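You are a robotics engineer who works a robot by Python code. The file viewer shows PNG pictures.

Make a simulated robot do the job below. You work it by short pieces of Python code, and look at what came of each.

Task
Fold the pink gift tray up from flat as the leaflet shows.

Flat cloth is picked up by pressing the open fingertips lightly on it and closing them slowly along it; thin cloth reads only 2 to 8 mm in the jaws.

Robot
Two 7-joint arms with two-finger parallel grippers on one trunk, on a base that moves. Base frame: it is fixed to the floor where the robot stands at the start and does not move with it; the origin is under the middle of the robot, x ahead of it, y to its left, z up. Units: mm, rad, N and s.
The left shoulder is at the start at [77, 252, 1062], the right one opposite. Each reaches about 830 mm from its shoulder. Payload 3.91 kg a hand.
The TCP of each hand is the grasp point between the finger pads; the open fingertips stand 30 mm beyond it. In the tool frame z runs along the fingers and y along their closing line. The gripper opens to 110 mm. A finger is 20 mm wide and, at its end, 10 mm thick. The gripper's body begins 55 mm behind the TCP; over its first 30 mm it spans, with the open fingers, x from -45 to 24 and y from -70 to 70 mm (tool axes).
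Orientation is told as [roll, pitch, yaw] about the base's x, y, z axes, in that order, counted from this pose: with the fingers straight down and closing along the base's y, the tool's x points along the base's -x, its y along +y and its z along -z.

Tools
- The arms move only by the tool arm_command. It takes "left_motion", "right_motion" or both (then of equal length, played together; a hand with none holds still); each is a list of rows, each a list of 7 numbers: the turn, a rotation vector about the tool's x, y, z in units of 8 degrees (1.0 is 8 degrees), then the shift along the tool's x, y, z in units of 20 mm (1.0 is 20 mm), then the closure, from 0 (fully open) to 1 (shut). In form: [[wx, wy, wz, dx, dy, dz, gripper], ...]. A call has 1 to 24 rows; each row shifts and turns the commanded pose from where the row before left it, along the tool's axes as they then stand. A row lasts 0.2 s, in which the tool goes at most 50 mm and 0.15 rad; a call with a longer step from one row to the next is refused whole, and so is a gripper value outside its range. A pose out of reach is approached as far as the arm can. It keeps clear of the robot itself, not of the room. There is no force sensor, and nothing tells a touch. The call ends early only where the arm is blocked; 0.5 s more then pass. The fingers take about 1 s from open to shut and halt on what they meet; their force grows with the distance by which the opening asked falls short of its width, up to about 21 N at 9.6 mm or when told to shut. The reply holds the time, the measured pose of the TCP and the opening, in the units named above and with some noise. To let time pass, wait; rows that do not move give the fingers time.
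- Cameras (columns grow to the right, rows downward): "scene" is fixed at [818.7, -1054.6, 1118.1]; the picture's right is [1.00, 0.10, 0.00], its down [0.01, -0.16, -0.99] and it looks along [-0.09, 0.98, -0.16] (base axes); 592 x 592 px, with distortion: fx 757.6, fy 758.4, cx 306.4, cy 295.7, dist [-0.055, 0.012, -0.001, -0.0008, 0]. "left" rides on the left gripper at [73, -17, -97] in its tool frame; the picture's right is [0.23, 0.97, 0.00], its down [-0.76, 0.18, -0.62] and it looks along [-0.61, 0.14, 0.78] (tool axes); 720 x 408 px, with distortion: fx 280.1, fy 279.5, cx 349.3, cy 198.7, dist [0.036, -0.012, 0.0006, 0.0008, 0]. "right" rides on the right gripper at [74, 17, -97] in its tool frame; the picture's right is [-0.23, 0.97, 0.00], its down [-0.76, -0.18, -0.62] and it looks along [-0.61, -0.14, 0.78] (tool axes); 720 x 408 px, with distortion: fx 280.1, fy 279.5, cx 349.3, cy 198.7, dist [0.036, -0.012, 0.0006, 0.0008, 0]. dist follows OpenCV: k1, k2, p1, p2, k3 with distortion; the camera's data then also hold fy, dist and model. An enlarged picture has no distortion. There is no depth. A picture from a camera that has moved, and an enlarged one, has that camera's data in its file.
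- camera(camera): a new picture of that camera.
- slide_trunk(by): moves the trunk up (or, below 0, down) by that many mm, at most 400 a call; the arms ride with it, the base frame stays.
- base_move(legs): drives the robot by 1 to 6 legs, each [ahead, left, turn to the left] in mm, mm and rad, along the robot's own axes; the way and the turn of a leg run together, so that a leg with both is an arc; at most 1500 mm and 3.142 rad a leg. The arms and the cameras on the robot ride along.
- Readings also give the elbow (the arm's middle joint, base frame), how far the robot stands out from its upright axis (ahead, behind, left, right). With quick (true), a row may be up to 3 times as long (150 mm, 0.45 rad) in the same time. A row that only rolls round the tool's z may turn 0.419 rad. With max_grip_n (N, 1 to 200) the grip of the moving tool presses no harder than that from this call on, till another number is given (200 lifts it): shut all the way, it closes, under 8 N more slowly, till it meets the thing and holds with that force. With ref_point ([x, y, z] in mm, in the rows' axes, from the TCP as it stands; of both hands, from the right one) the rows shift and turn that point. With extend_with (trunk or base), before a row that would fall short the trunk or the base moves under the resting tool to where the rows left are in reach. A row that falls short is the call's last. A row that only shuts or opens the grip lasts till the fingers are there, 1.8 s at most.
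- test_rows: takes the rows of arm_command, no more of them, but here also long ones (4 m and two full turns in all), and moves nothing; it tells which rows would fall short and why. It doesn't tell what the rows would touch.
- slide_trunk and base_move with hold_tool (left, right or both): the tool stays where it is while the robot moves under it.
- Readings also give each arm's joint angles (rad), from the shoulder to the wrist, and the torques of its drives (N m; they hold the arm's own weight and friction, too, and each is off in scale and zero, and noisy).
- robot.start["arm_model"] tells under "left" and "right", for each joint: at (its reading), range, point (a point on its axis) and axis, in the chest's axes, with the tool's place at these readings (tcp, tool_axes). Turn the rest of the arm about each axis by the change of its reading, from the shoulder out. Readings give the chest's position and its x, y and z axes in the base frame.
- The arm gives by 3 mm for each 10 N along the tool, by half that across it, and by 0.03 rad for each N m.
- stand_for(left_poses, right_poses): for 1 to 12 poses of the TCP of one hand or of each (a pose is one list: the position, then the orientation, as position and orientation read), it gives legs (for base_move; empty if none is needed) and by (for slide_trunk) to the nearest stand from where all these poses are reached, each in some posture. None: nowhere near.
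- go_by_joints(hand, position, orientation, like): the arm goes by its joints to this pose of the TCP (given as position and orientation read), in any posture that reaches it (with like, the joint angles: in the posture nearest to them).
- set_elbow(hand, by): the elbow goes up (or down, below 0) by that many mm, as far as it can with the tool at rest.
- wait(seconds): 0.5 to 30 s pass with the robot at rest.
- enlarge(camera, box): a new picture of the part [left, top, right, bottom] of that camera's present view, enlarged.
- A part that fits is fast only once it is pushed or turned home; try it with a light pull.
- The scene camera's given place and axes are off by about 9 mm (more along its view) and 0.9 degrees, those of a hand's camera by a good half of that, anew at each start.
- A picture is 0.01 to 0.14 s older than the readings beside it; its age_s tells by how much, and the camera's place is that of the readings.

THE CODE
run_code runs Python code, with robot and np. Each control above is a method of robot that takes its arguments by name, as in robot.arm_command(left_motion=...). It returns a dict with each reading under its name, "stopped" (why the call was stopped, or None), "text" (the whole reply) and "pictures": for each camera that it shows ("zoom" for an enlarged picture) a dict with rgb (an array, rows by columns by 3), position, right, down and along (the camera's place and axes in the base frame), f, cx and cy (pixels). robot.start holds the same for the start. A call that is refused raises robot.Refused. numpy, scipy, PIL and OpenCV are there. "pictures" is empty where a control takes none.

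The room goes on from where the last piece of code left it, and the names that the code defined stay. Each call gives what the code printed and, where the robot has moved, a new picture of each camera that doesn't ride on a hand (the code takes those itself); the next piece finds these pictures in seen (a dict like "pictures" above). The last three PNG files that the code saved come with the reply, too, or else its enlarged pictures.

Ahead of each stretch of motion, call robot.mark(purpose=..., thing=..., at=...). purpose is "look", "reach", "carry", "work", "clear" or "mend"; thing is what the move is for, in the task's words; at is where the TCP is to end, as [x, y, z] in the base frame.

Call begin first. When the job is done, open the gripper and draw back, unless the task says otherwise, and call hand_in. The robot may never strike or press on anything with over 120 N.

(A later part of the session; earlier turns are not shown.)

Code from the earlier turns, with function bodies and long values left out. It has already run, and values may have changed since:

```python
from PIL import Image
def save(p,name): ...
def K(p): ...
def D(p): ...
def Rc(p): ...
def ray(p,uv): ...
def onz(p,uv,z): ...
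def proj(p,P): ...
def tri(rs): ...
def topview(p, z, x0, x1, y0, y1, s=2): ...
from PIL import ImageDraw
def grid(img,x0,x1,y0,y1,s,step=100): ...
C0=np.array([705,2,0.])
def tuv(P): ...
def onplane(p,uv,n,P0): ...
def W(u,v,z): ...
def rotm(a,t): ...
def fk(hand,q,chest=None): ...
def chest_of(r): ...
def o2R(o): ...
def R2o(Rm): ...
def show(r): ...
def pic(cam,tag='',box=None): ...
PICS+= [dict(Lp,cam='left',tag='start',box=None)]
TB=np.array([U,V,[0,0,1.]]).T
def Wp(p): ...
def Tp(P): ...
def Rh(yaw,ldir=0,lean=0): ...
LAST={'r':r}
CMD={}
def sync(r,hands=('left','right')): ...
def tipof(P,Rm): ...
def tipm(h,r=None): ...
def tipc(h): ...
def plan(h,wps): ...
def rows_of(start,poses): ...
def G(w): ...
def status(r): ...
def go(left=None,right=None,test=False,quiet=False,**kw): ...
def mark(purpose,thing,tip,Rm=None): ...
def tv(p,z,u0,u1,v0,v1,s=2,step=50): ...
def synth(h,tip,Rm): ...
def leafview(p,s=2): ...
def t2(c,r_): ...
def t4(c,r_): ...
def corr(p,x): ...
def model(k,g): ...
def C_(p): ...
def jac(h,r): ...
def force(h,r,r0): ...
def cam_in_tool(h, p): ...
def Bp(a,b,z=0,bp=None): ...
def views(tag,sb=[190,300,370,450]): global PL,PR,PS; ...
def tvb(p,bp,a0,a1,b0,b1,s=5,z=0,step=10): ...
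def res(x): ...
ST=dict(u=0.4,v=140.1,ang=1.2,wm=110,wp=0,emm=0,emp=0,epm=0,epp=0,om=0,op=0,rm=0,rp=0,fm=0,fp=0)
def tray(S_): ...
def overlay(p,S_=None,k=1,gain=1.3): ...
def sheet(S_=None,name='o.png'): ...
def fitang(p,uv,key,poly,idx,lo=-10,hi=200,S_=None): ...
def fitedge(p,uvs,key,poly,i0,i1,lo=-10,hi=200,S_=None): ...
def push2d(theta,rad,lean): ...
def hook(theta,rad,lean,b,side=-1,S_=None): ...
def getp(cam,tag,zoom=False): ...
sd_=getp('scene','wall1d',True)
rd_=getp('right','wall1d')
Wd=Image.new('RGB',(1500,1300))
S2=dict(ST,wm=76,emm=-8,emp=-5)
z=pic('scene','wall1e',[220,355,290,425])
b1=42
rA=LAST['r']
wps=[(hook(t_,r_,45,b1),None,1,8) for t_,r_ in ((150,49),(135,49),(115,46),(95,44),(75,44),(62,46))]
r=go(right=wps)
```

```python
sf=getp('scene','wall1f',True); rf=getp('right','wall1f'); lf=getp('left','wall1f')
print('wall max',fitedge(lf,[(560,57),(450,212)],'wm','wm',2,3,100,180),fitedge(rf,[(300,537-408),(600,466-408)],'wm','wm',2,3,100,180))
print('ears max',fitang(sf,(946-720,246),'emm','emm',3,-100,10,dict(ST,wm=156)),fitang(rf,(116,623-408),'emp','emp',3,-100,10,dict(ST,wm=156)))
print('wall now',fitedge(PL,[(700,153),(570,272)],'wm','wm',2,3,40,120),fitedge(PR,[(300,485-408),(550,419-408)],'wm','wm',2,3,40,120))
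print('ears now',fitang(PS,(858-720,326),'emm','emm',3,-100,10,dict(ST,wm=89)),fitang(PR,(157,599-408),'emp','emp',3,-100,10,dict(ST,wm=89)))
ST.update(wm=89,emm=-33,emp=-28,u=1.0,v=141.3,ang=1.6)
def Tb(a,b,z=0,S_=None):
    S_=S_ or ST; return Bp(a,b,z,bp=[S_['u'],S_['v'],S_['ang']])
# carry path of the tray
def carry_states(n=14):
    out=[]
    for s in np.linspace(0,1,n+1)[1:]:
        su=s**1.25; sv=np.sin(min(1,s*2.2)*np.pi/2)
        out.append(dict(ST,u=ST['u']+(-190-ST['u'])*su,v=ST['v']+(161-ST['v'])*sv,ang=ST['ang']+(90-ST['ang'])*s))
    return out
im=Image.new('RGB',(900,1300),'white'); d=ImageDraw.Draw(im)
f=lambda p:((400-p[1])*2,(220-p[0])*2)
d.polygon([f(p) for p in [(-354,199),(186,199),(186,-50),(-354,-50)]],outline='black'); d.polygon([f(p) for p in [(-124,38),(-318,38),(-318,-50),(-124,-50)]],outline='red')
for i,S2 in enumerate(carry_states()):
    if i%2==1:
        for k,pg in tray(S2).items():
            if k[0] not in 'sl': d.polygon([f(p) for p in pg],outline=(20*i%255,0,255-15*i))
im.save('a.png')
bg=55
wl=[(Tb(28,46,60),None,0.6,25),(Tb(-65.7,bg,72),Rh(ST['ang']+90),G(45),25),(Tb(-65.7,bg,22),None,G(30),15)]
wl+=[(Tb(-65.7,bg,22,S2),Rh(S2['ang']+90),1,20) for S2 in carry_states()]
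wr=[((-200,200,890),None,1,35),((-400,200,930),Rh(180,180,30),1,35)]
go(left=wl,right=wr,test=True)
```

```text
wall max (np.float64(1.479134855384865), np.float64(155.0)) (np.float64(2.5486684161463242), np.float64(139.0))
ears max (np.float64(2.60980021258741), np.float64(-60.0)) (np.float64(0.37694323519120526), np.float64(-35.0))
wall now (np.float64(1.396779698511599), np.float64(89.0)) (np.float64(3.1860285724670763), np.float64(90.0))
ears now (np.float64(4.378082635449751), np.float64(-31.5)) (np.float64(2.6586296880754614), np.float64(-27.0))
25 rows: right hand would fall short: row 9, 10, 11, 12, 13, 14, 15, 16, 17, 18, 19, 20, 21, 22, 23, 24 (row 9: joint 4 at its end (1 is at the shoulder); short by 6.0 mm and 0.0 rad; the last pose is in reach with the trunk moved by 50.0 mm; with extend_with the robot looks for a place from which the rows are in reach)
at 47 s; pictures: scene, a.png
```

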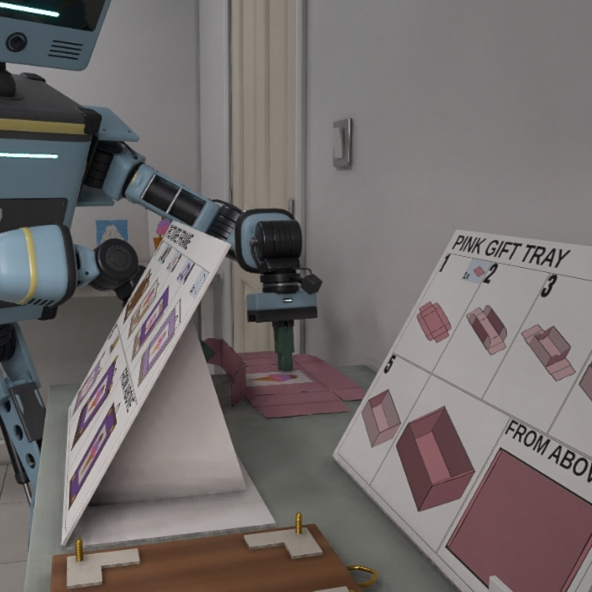

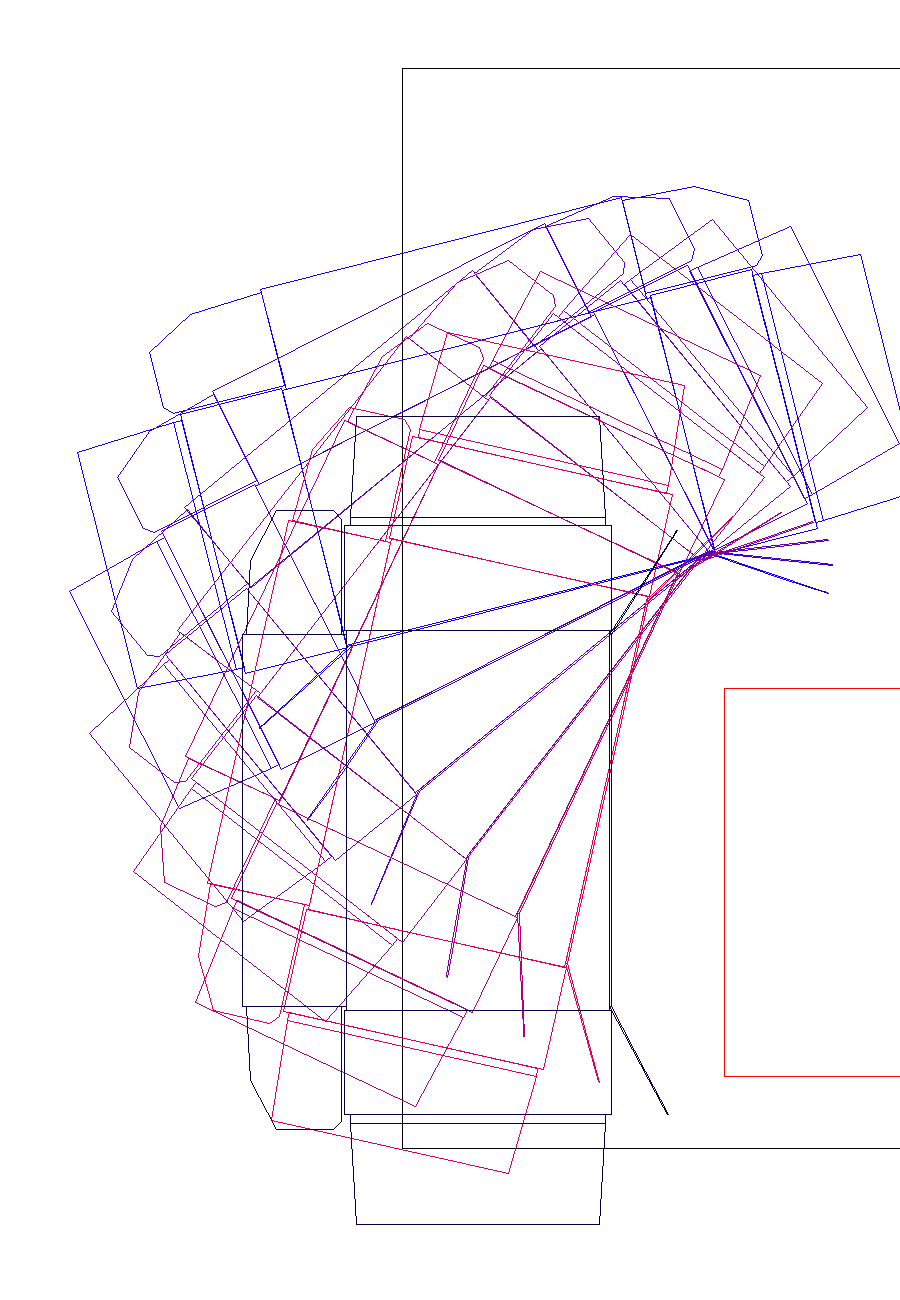

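```python
bg=-48
def gripwall(S2,lean,h=22):
    l=np.radians(lean); return Tb(-65.7+h*np.sin(l),bg,h*np.cos(l)-1,S2),Rh(S2['ang']+90,S2['ang'],lean)
Rg=gripwall(ST,0)[1]
wl=[(Tb(25,35,45),None,0.8,15),(Tb(-40,-20,78),Rg,G(42),25),(Tb(-65.7,bg,66),None,G(40),20),(Tb(-65.7,bg,21),None,G(26),12)]
RRp=Rh(-90,180,30)
wr=[((-170,190,880),None,1,30),((-370,170,900),RRp,1,30)]
cs=carry_states(18)
wc=[(*gripwall(S2,12*min(1,(i+1)/14)),1,20) for i,S2 in enumerate(cs)]
go(left=wl+wc,right=wr,test=True)
mark('reach','side wall of the pink gift tray',wl[-1][0],Rg)
r=go(left=wl,right=wr); views('pinch'); sheet()
```

```text
32 rows: every row is in reach
left tip [-63.   92.6 822.4] m-c [ 0.3  1.2 -1.2] rot [-0.3  0.1  0.2] w 26.0 elbow [ -77.  403. 1049.] q [ 1.6   0.06 -1.11  0.81 -2.14  1.59  0.04]
right tip [-368.8  169.2  901.1] m-c [ 1.2 -0.8  1.1] rot [-0.   0.1  0.3] w 0.0 elbow [-748.   40. 1164.] q [ 2.02  0.96 -1.9   2.43 -2.13  0.93 -0.88]
at 51 s; pictures: scene, v.png, o.png
```

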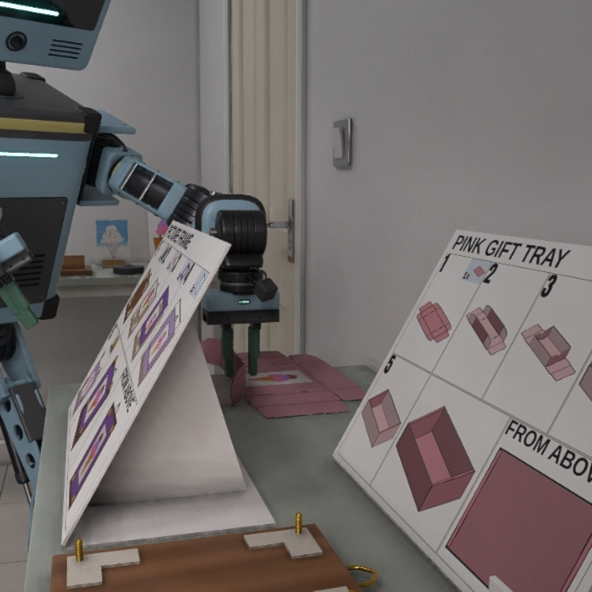

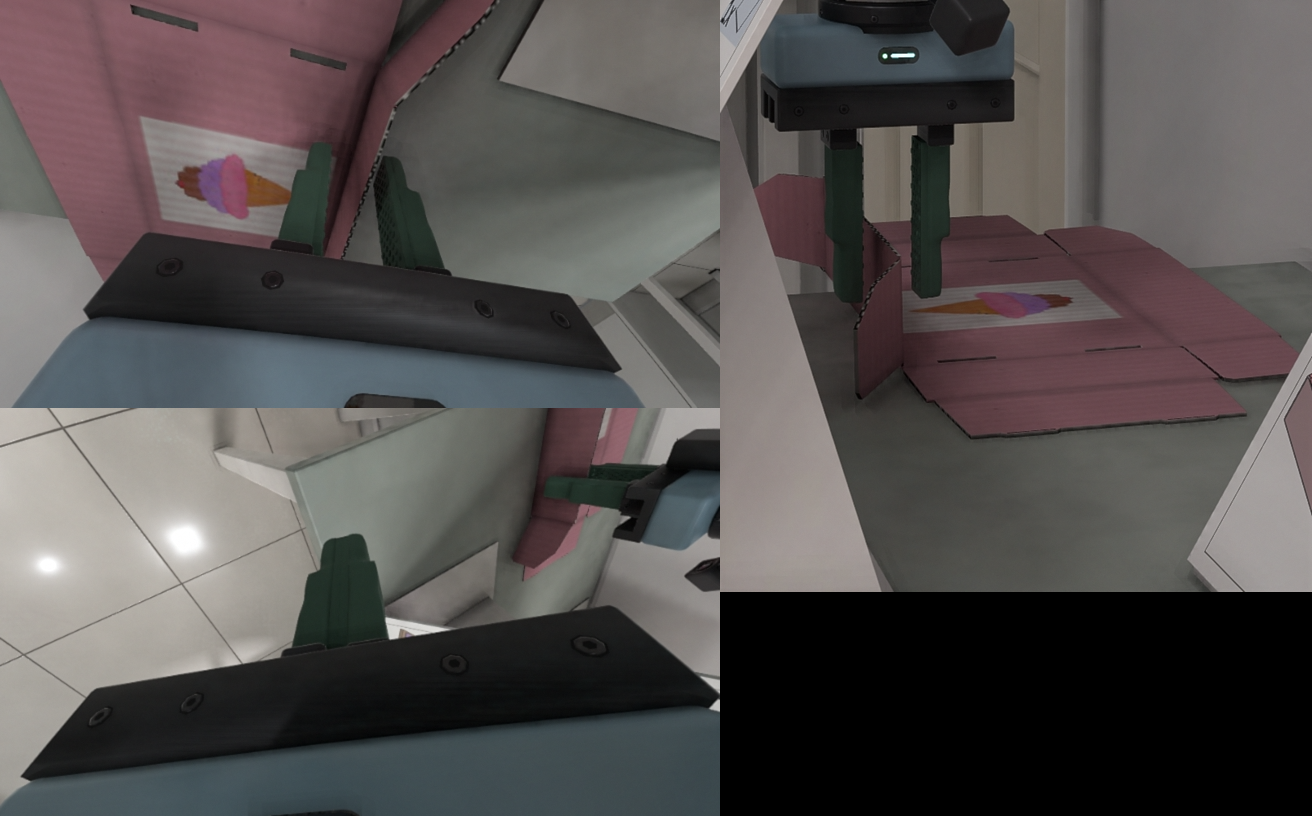

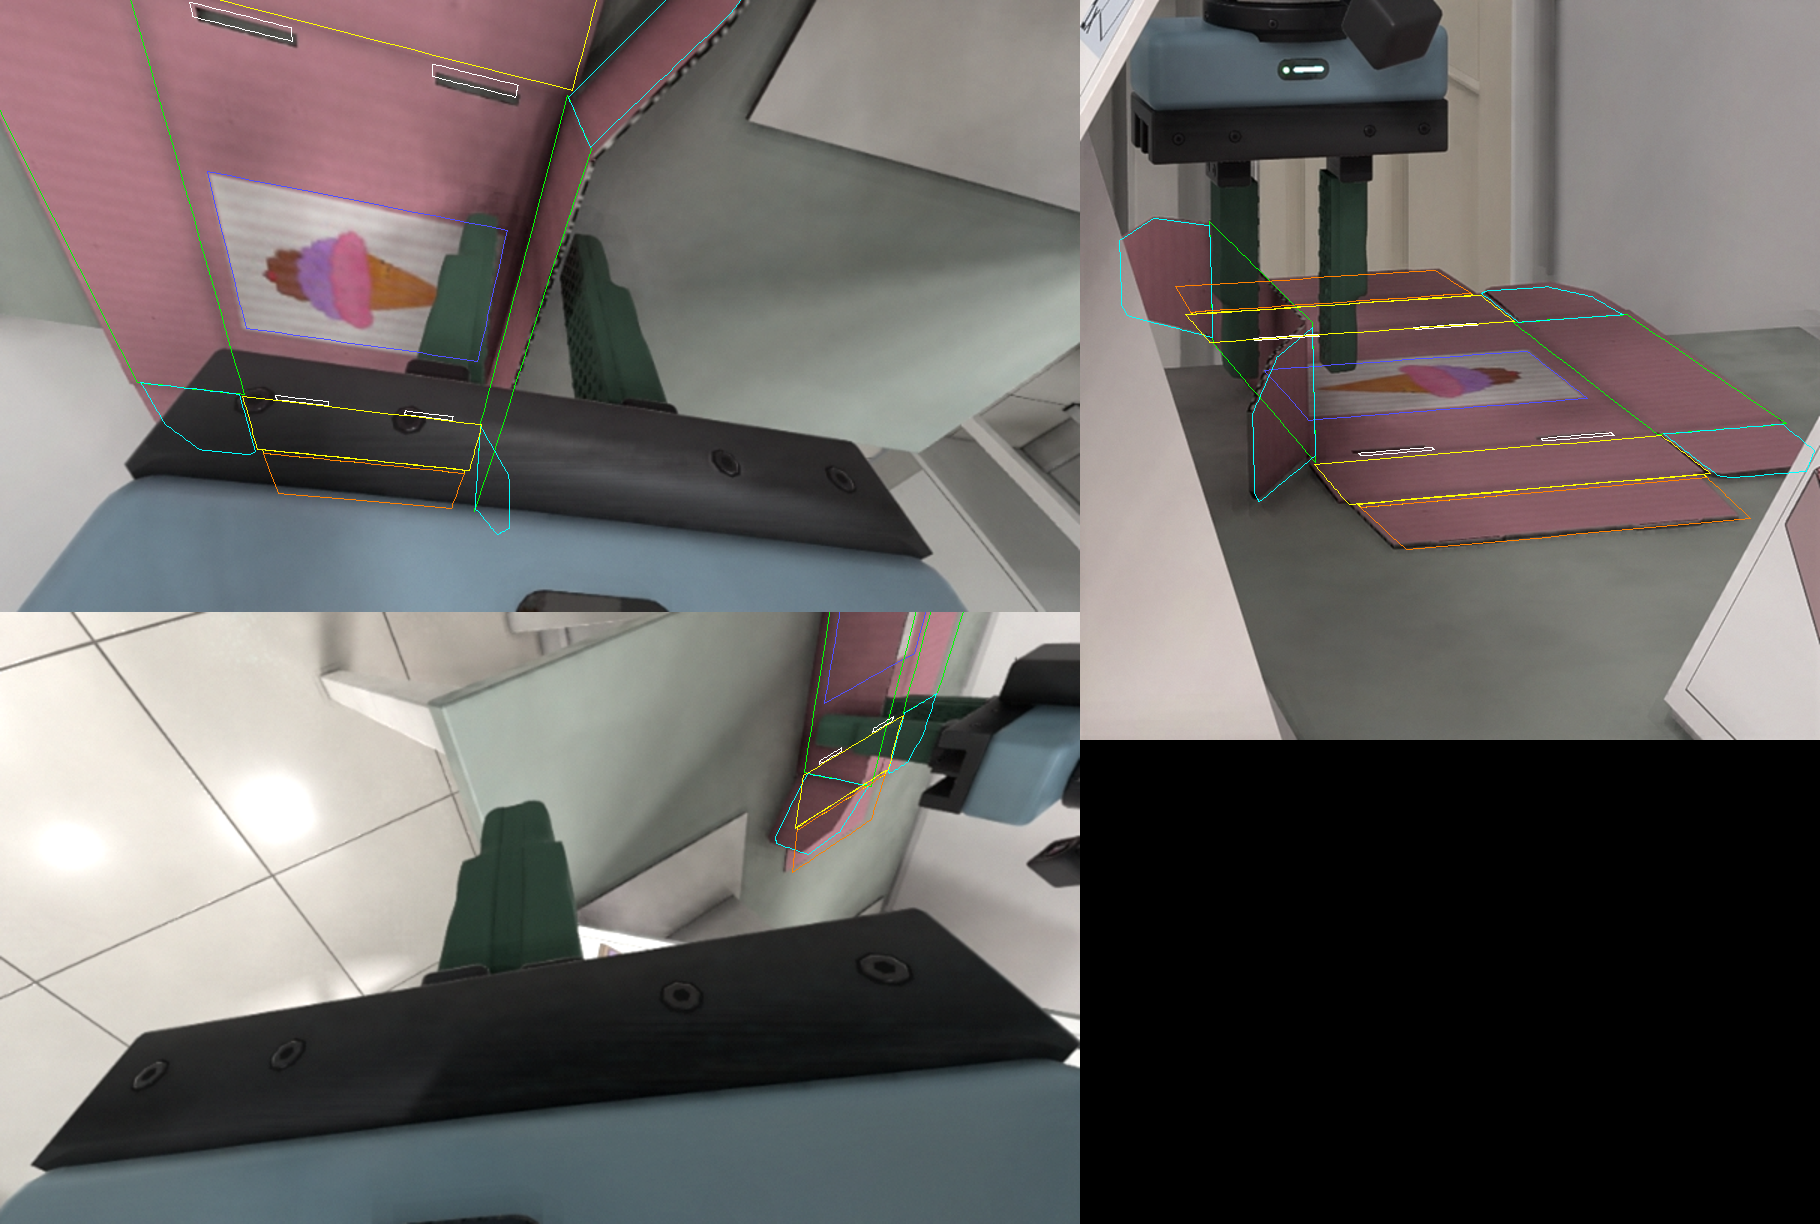

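```python
mark('carry','pink gift tray',wc[-1][0],wc[-1][1])
r=go(left=[(None,None,1,10)])
wc=[(*gripwall(S2,12*min(1,(i+1)/14),22),1,20) for i,S2 in enumerate(carry_states(22))]
r=go(left=wc[:12])
ST1=carry_states(22)[11]; views('carry1'); sheet(ST1)
```

```text
left tip [-62.8  92.7 822.3] m-c [ 0.5  1.2 -1.3] rot [-0.3  0.1  0.2] w 1.4 elbow [ -77.  403. 1049.] q [ 1.6   0.06 -1.11  0.81 -2.14  1.59  0.04]
right tip [-368.6  169.2  901.2] m-c [ 1.4 -0.8  1.2] rot [-0.   0.1  0.3] w 0.0 elbow [-748.   40. 1164.] q [ 2.02  0.96 -1.9   2.43 -2.13  0.92 -0.88]
left tip [-89.8  83.8 823.7] m-c [2.  0.9 0.5] rot [-0.3  0.1 -0. ] w 1.2 elbow [ -69.  424. 1021.] q [ 1.49  0.12 -0.97  0.99 -2.17  1.54  0.93]
right tip [-368.7  169.2  901.2] m-c [ 1.3 -0.8  1.2] rot [-0.   0.1  0.3] w 0.0 elbow [-748.   40. 1164.] q [ 2.02  0.96 -1.9   2.43 -2.13  0.92 -0.88]
at 54 s; pictures: scene, v.png, o.png
```

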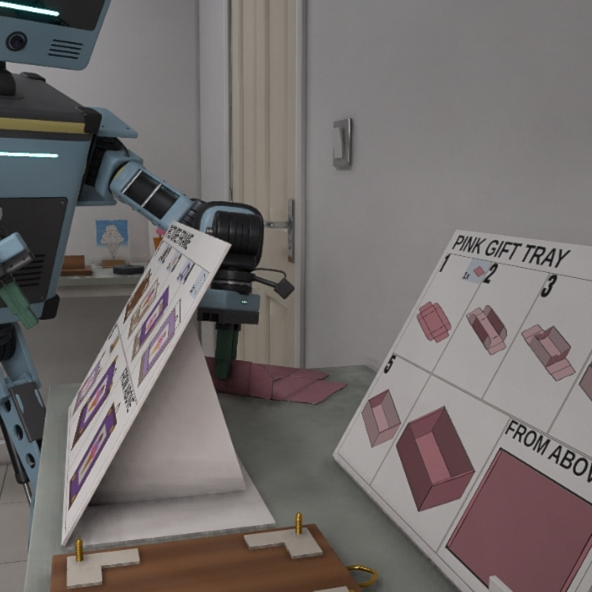

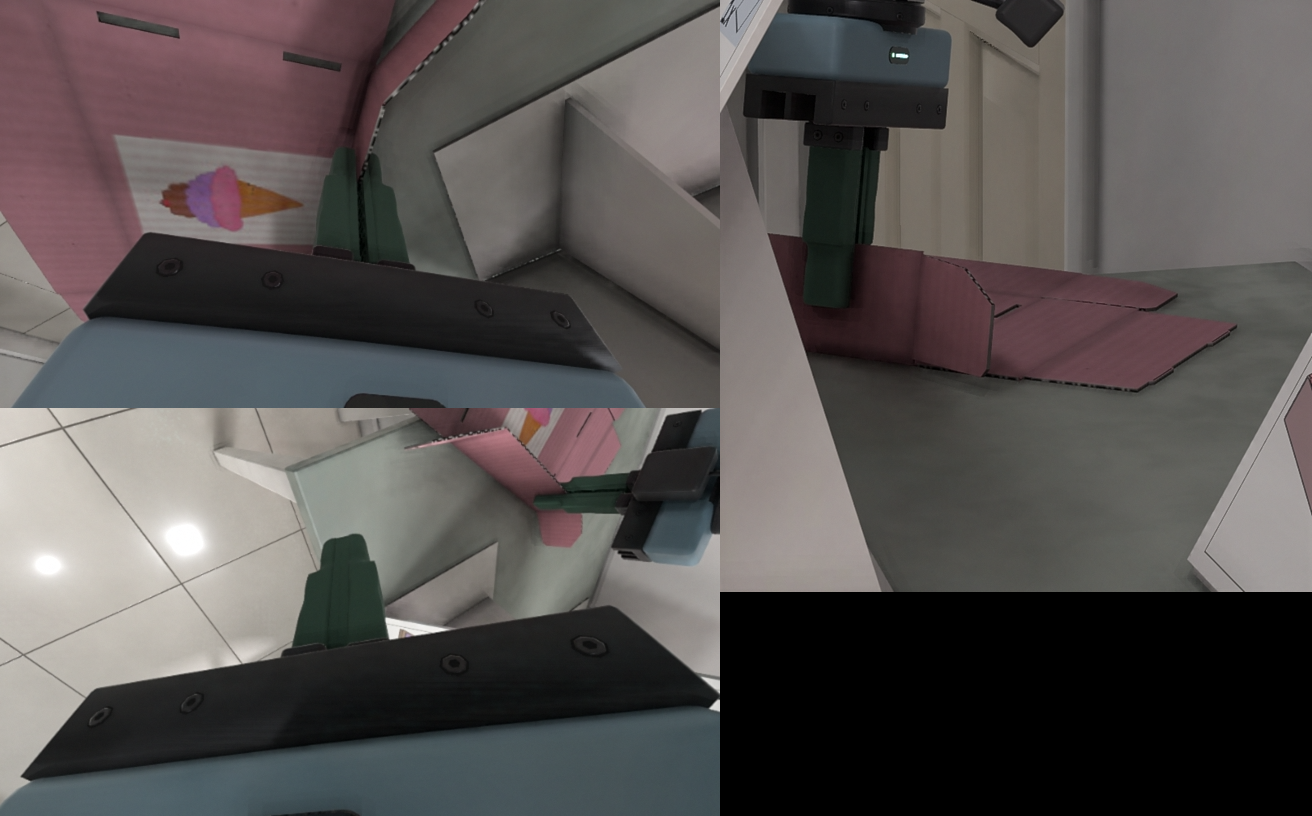

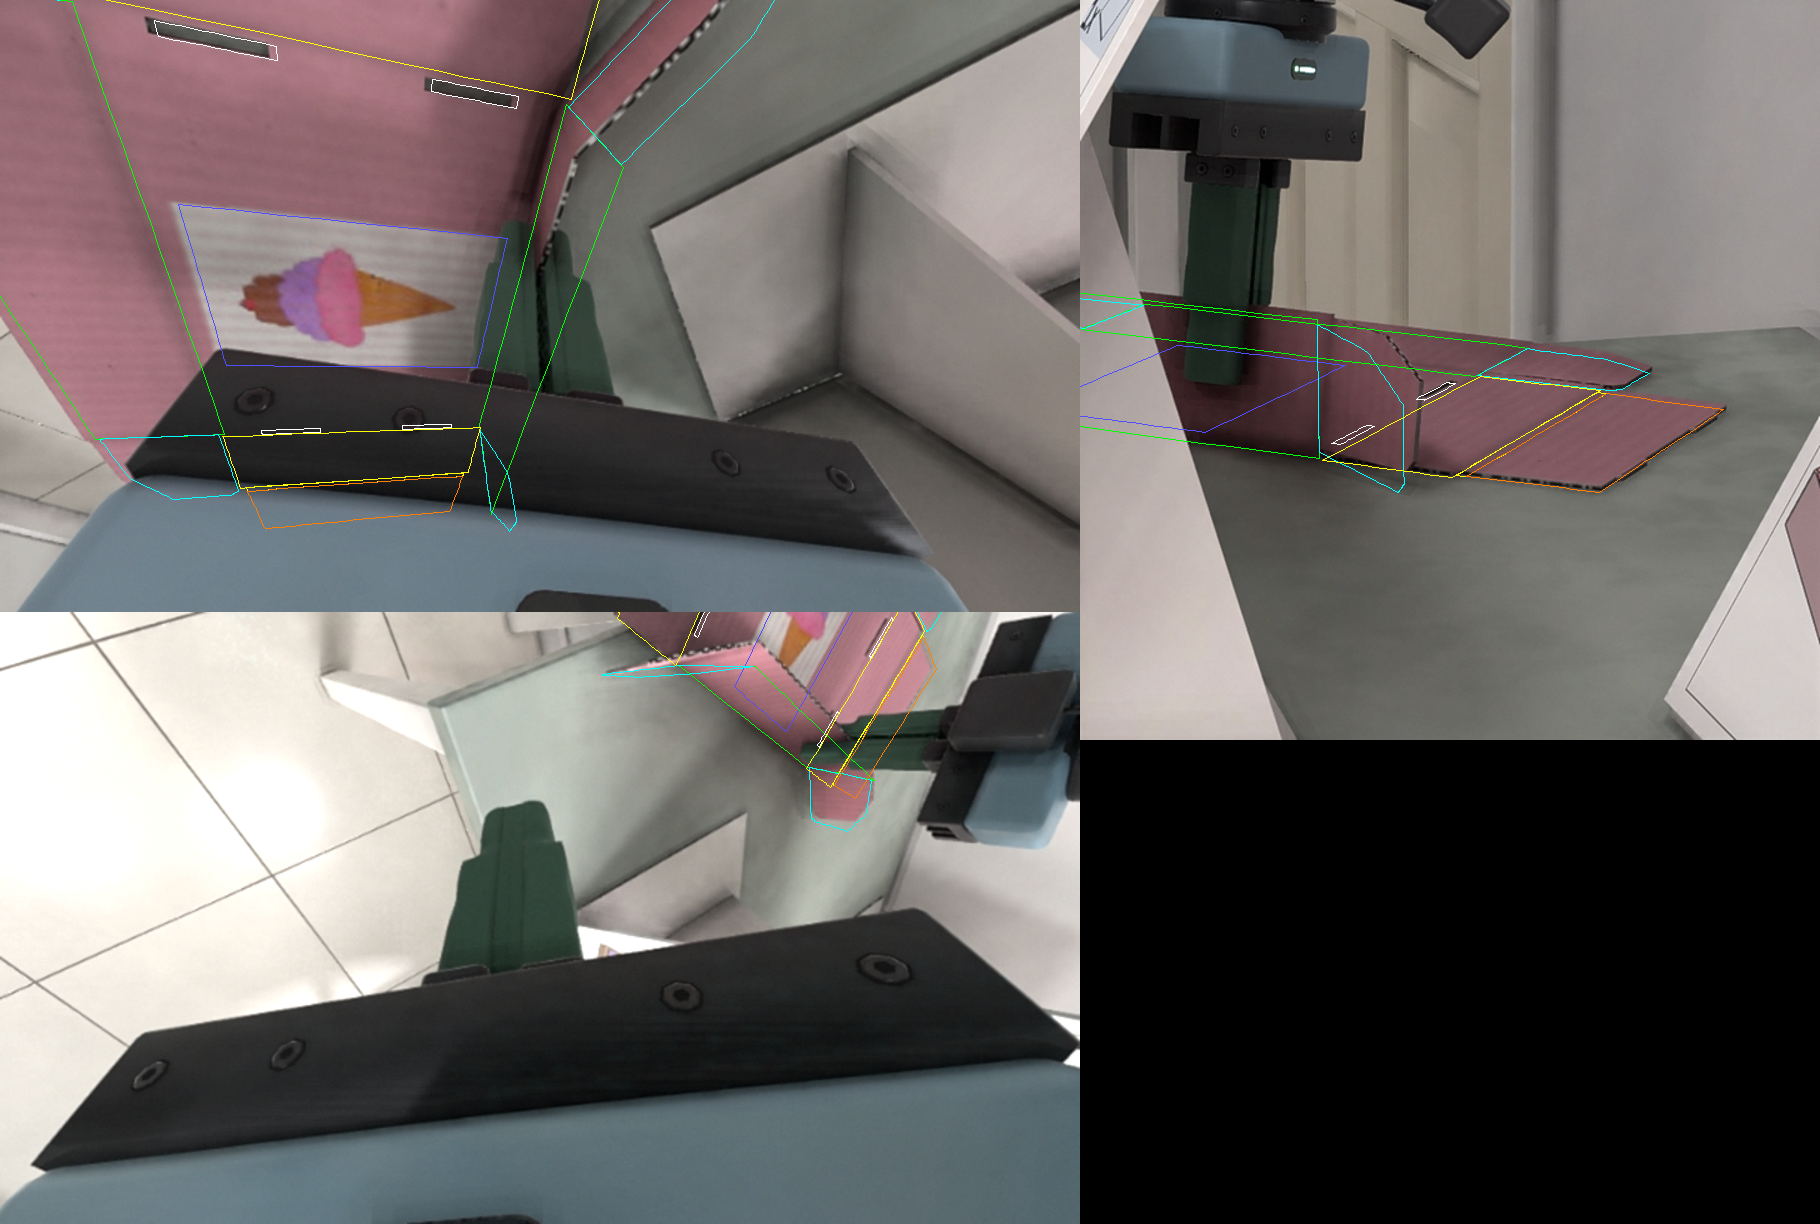

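```python
r=go(left=wc[12:])
ST.update(u=-190,v=161,ang=90); views('carry2'); sheet(dict(ST,wm=101))
```

```text
left tip [-139.5   99.8  822.9] m-c [ 2.5 -0.  -0.2] rot [-0.3  0.   0.2] w 1.2 elbow [-85. 446. 978.] q [ 1.33  0.12 -0.92  1.34 -2.42  1.63  1.81]
right tip [-368.7  169.1  901.1] m-c [ 1.3 -0.9  1.1] rot [-0.   0.1  0.3] w 0.0 elbow [-751.   38. 1163.] q [ 2.02  0.96 -1.9   2.43 -2.12  0.93 -0.88]
at 57 s; pictures: scene, v.png, o.png
```

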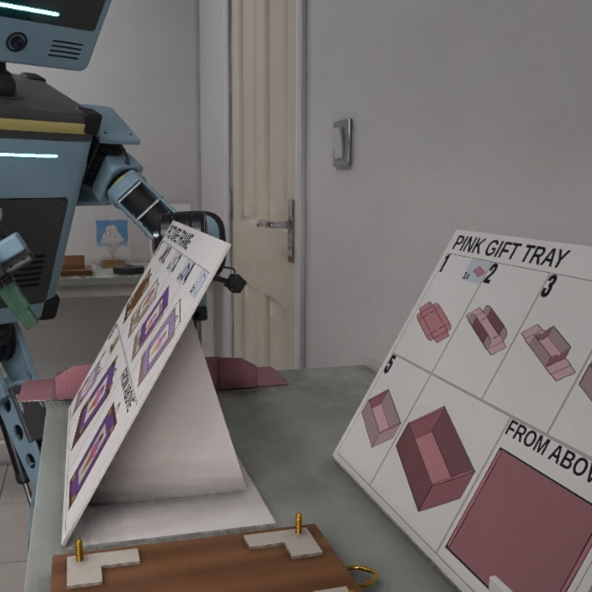

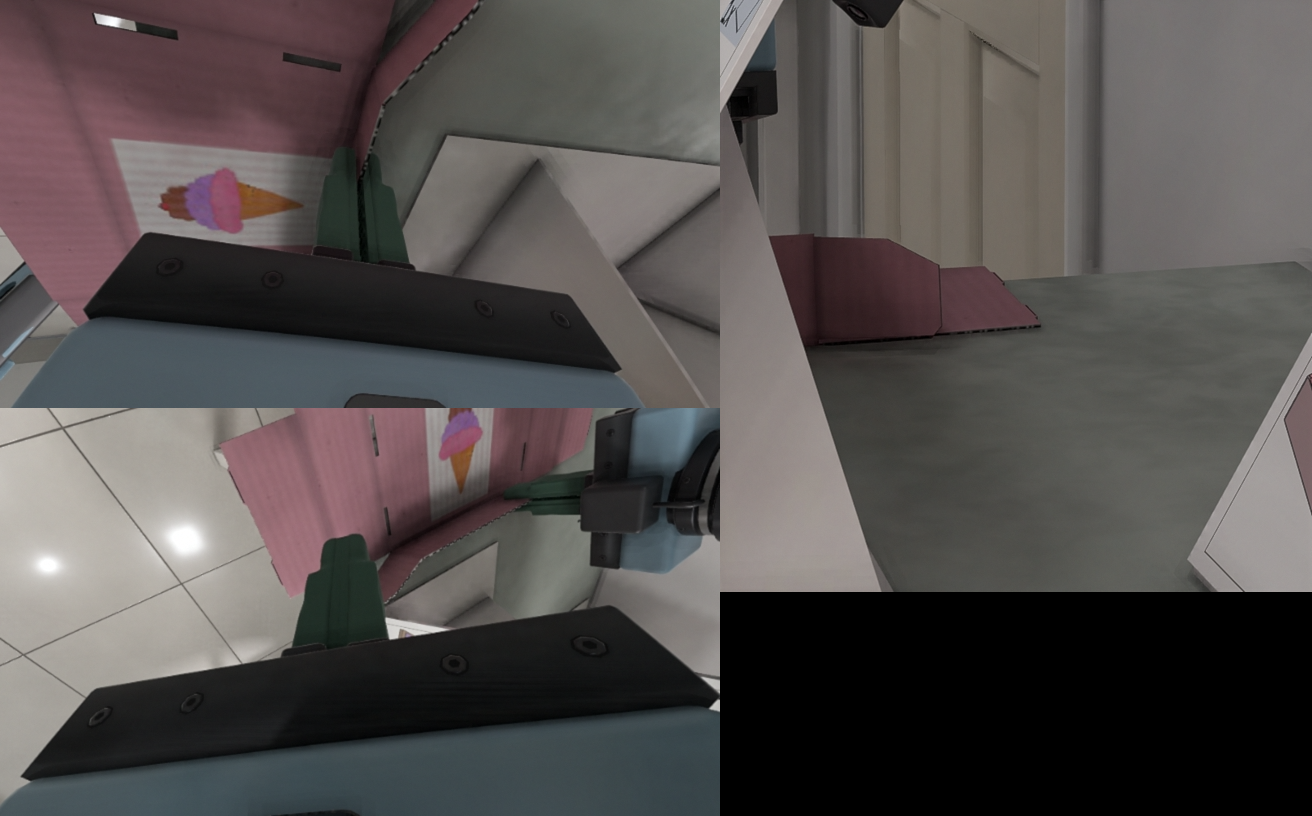

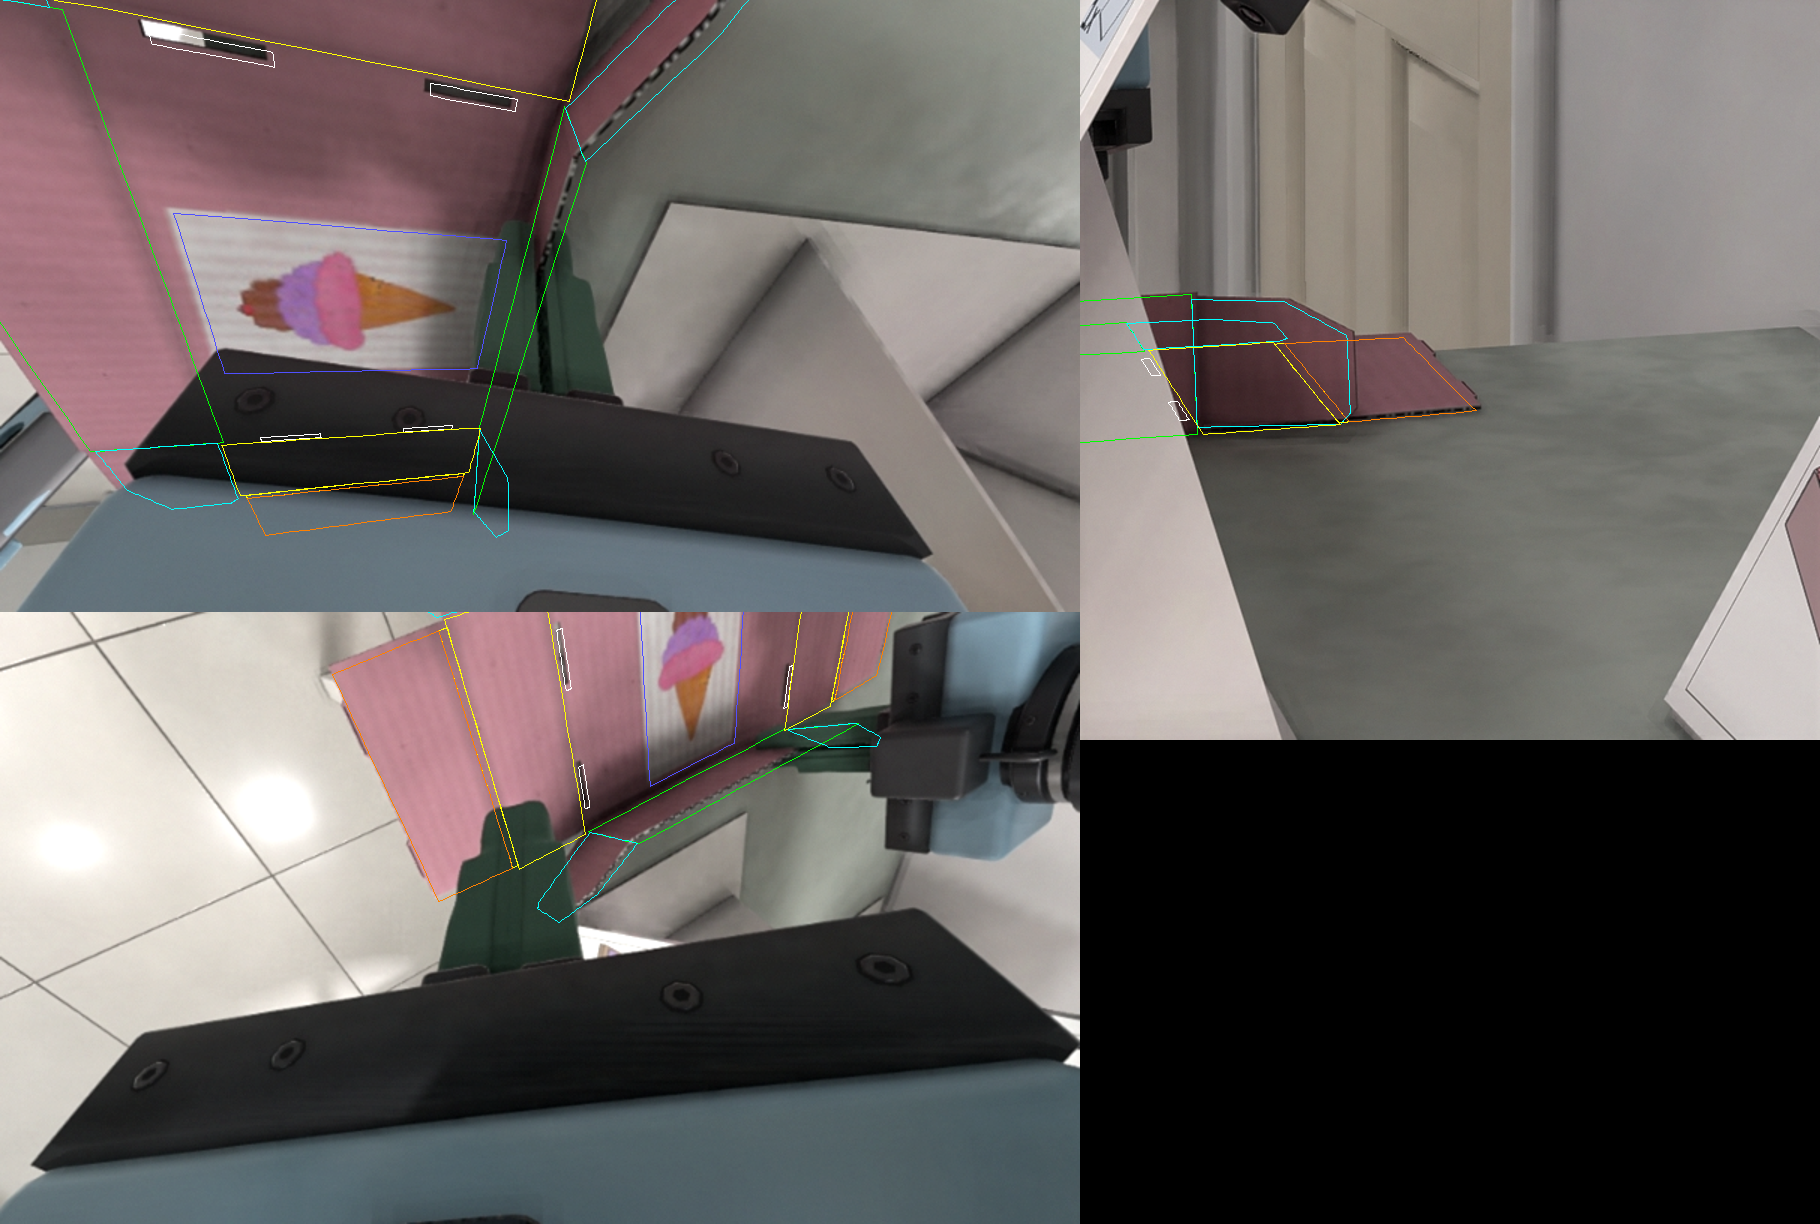

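```python
from scipy.spatial import cKDTree
def boxpts(x0,x1,y0,y1,z0,z1,d=4):
    g=[np.linspace(a,b,max(2,int(abs(b-a)/d)+1)) for a,b in ((x0,x1),(y0,y1),(z0,z1))]
    P=np.stack(np.meshgrid(*g,indexing='ij'),-1).reshape(-1,3)
    m=np.zeros(len(P),bool)
    for i in range(3): m|=np.isclose(P[:,i],g[i][0])|np.isclose(P[:,i],g[i][-1])
    return P[m]
_hp={}
def handpts(h,w):
    k=(h,round(w/2))
    if k not in _hp:
        w=2*k[1]; f=[]
        for s in (-1,1): f+=[boxpts(-10,10,s*w/2,s*(w/2+10),8,30,3),boxpts(-10,10,s*w/2,s*(w/2+15),-55,8)]
        yb=max(53,w/2+15); cy=-17 if h=='left' else 17
        t,z=np.meshgrid(np.linspace(0,2*np.pi,40),np.linspace(-235,-105,20)); rad=np.where(z>-150,36,52)
        b=[boxpts(-24,24,-yb,yb,-105,-55,5),boxpts(-45,-24,-25,25,-105,-68,5),boxpts(60,98,cy-20,cy+20,-130,-90,5),boxpts(30,65,cy-4,cy+4,-135,-115,5),np.stack([rad*np.cos(t),rad*np.sin(t),z],-1).reshape(-1,3)]
        _hp[k]=(np.vstack(f),np.vstack(b))
    return _hp[k]
def handw(h,pose):
    P,Rm,g=pose; f,b=handpts(h,110*(1-g)); return [((x@Rm.T+P)-C0)@TB for x in (f,b)]
A_,B_=np.meshgrid(np.linspace(0,1,70),np.linspace(38,-366,70))
LEAF=np.stack([-318+153*A_,B_,800+257*A_],-1).reshape(-1,3); LEAF=np.vstack([LEAF,LEAF+[5,0,-3]]); LT=cKDTree(LEAF)
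def traypts(S_,keys=None):
    out={}
    for k,pg in tray(S_).items():
        if k[0] in 'sl' or (keys and k not in keys): continue
        pts=[]
        for i in range(1,len(pg)-1):
            n=int(max(np.linalg.norm(pg[i]-pg[0]),np.linalg.norm(pg[i+1]-pg[0]))/3)+2
            a,b=np.meshgrid(np.linspace(0,1,n),np.linspace(0,1,n)); m=a+b<=1+1e-9
            pts.append(pg[0]+np.outer(a[m],pg[i]-pg[0])+np.outer(b[m],pg[i+1]-pg[0]))
        out[k]=cKDTree(np.vstack(pts))
    return out
def clear(left=None,right=None,S_=None,skip=()):
    ps={h:(plan(h,w) if w else [CMD[h]]) for h,w in (('left',left),('right',right))}
    n=max(len(p) for p in ps.values()); out={}; tp=traypts(S_) if S_ else {}
    def upd(k,v,i):
        if k not in out or v<out[k][0]: out[k]=(round(float(v),1),i)
    for i in range(n):
        H={h:handw(h,ps[h][min(i,len(ps[h])-1)]) for h in ps}; Hs={h:np.vstack(H[h]) for h in H}
        upd('hands',cKDTree(Hs['left']).query(Hs['right'])[0].min(),i)
        for h in H:
            if i>=len(ps[h]): continue
            X=Hs[h]; upd(h[0]+':leaflet',LT.query(X)[0].min(),i); upd(h[0]+':roomwall',184-X[:,0].max(),i)
            for nm,Y in zip('fb',H[h]):
                dd=np.stack([np.maximum(-354-Y[:,0],0),np.maximum(Y[:,1]-199,0),np.maximum(Y[:,2]-800,0)],1)
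                upd(h[0]+nm+':table',np.linalg.norm(dd,axis=1).min(),i)
                for k,t in tp.items():
                    if k not in skip: upd(h[0]+nm+':'+k,t.query(Y,distance_upper_bound=30)[0].min(),i)
    print(n,'rows; clearances <30:',{k:v for k,v in out.items() if v[0]<30})
ST.update(u=-188.5,v=161,ang=90,wm=89)
RRh=Rh(-90,180,22)
wr=[(Tb(-12,75,70),RRh,1,25),(Tb(-12,52,12),None,1,15),(Tb(-12,52,-1.0),None,1,4)]
clear(right=wr,S_=ST); go(right=wr,test=True)
```

```text
14 rows; clearances <30: {'lf:table': (21.0, 0), 'lf:floor': (19.5, 0), 'lf:wm': (0.4, 0), 'rf:table': (0.0, 13), 'rf:floor': (0.6, 12), 'rf:op': (25.6, 13)}
14 rows: every row is in reach
at 57 s; pictures: scene
```

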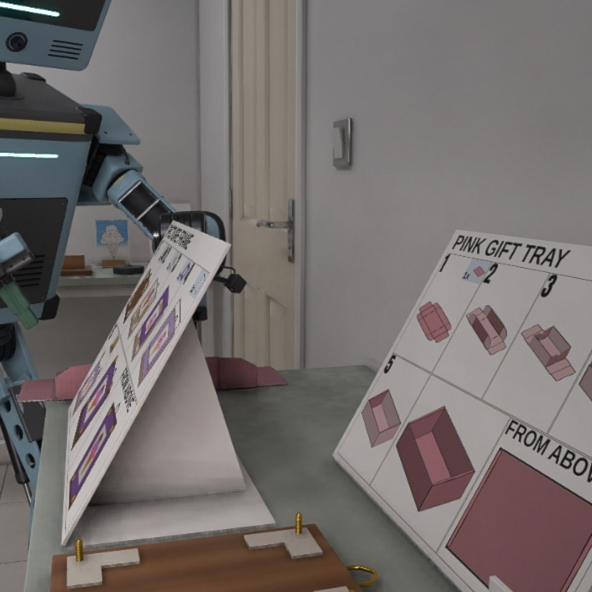

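```python
mark('reach','floor of the pink gift tray',wr[-1][0],RRh)
r=go(right=wr)
b2=-38
RLh=lambda l:Rh(90,90,l)
up=tipc('left')-42*(TB.T@CMD['left'][1][:,2])
wl=[(None,None,G(24),10),(up,None,G(24),20),(Tb(60,b2,75),Rh(125,90,30),1,30),(hook(0,68,40,b2,1)+[0,0,22],RLh(40),1,25),(hook(-14,60,40,b2,1),None,1,15),(hook(-28,46,40,b2,1),None,1,9)]
clear(left=wl,S_=ST); go(left=wl,test=True)
views('hold1'); sheet()
```

```text
left tip [-137.8  101.2  822.4] m-c [ 4.2  1.4 -0.7] rot [-0.3  0.   0.2] w 1.2 elbow [-84. 443. 976.] q [ 1.33  0.12 -0.92  1.33 -2.42  1.63  1.81]
right tip [-239.3  148.6  804.9] m-c [ 1.2 -0.4  3.3] rot [0.1 0.2 0.3] w 0.0 elbow [-587.   42. 1127.] q [ 1.89  0.46 -1.94  1.84 -2.    0.87 -0.97]
23 rows; clearances <30: {'lf:table': (18.5, 0), 'lf:floor': (17.0, 0), 'lf:wm': (0.5, 2), 'lf:wp': (5.5, 22), 'rf:table': (0.0, 0), 'rf:floor': (0.9, 0), 'rf:op': (25.6, 0)}
23 rows: every row is in reach
at 60 s; pictures: scene, v.png, o.png
```

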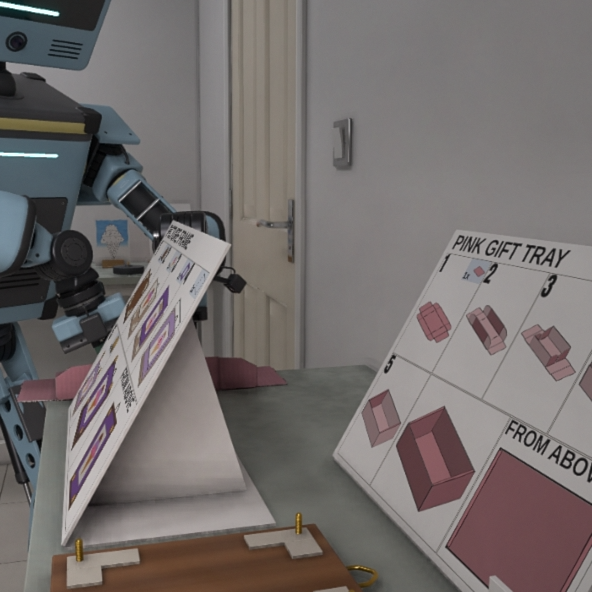

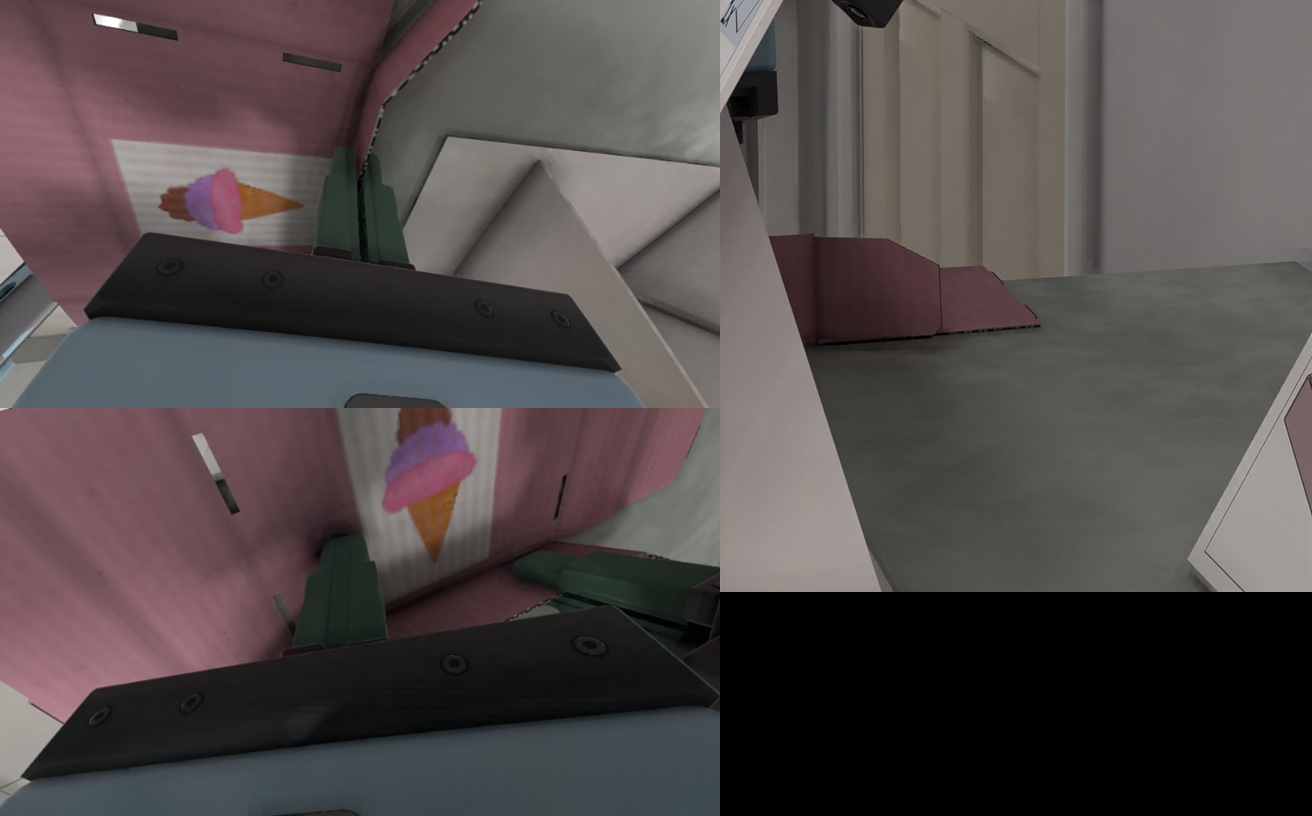

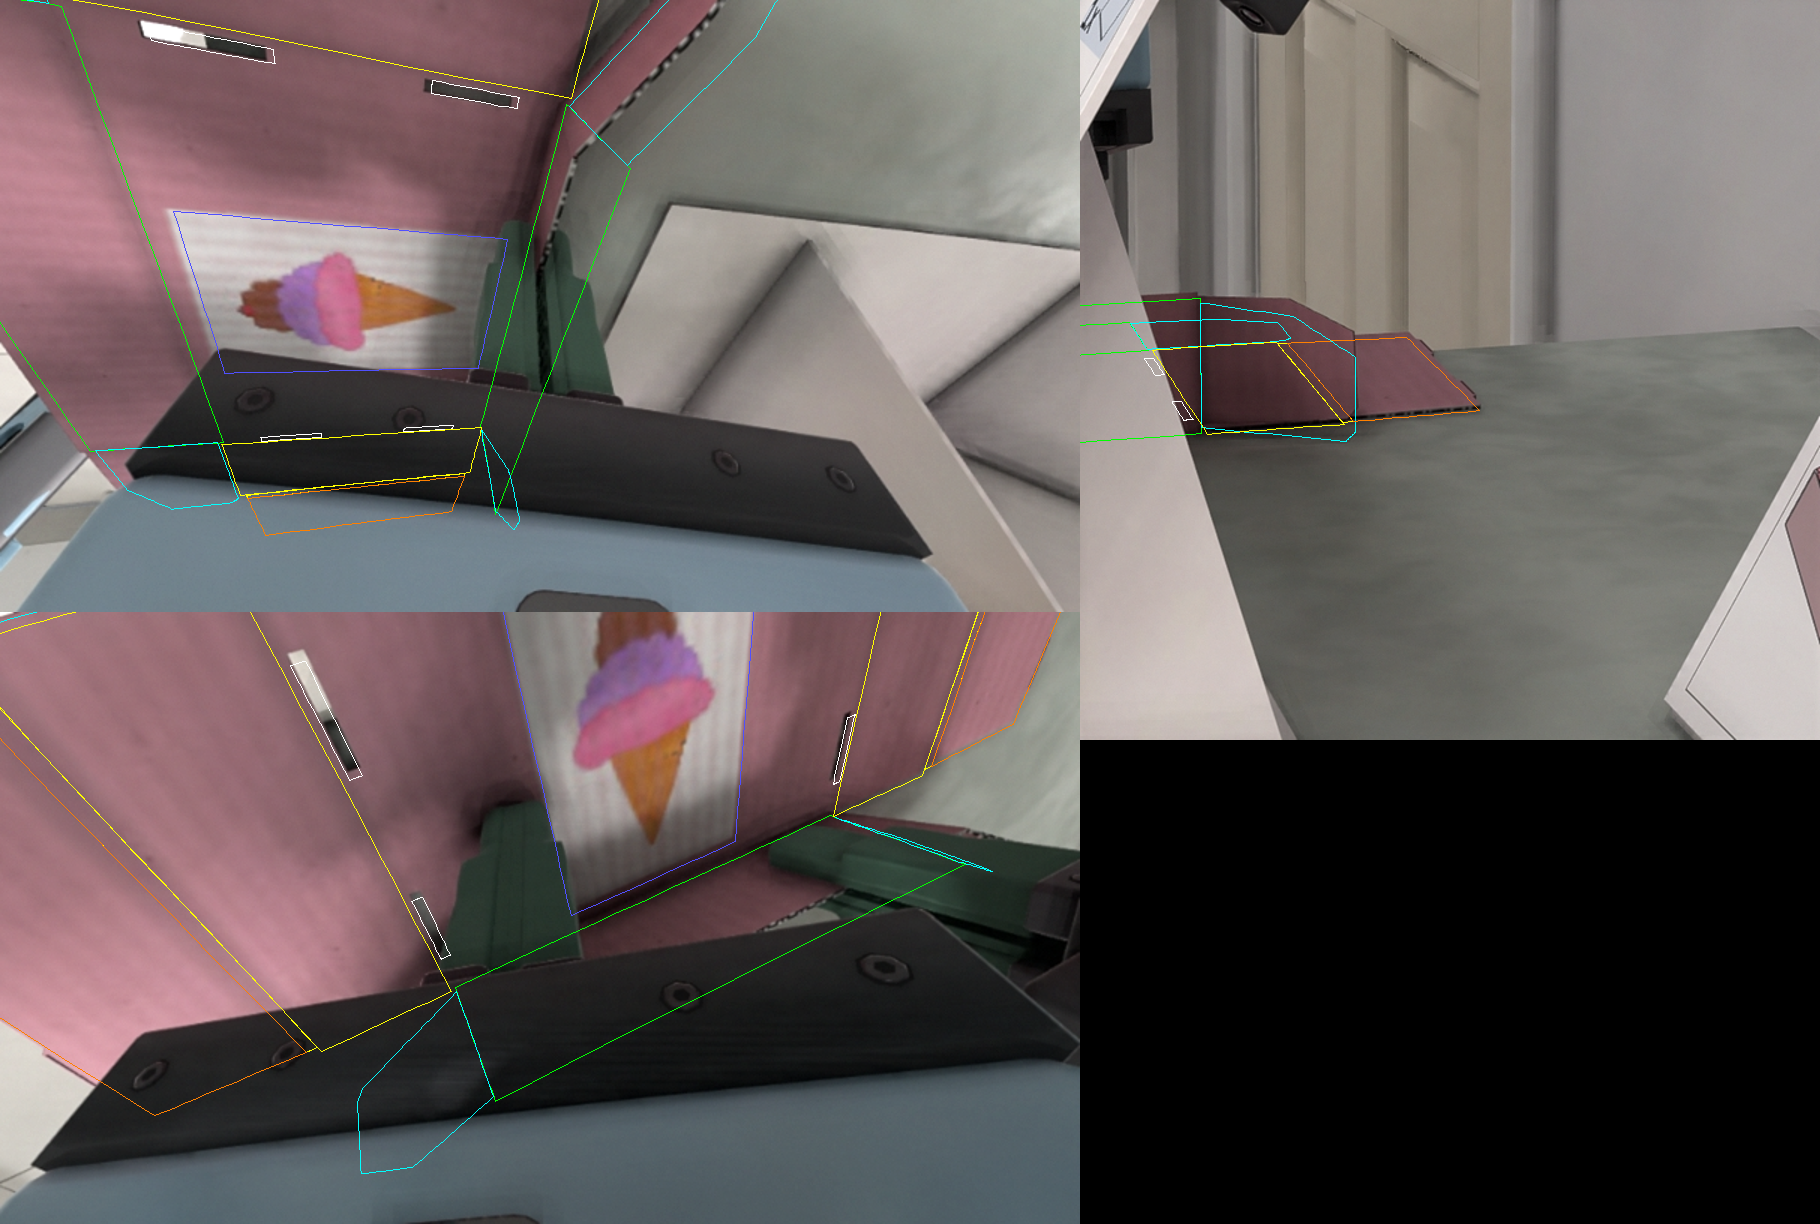

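```python
ST.update(u=-189,v=162)
wl=[(None,None,G(24),10),(up,None,G(24),20),(Tb(60,b2,75),Rh(125,90,30),1,30),(hook(0,68,40,b2,1)+[0,0,22],RLh(40),1,25),(hook(-14,60,40,b2,1),None,1,15),(hook(-28,46,40,b2,1),None,1,9)]
mark('reach','second side wall of the pink gift tray',wl[-1][0],RLh(40))
r=go(left=wl); views('hook2'); sheet()
```

```text
left tip [-149.4  275.7  772.2] m-c [ 1.6  0.2 -0.5] rot [ 0.  -0.   0.1] w 0.0 elbow [ 18. 673. 974.] q [ 1.04  0.86 -1.31  2.19 -2.81  0.99  0.8 ]
right tip [-239.2  148.5  804.8] m-c [ 1.3 -0.5  3.2] rot [-0.1  0.2  0.2] w 0.0 elbow [-587.   42. 1127.] q [ 1.89  0.46 -1.94  1.84 -2.    0.87 -0.97]
at 65 s; pictures: scene, v.png, o.png
```

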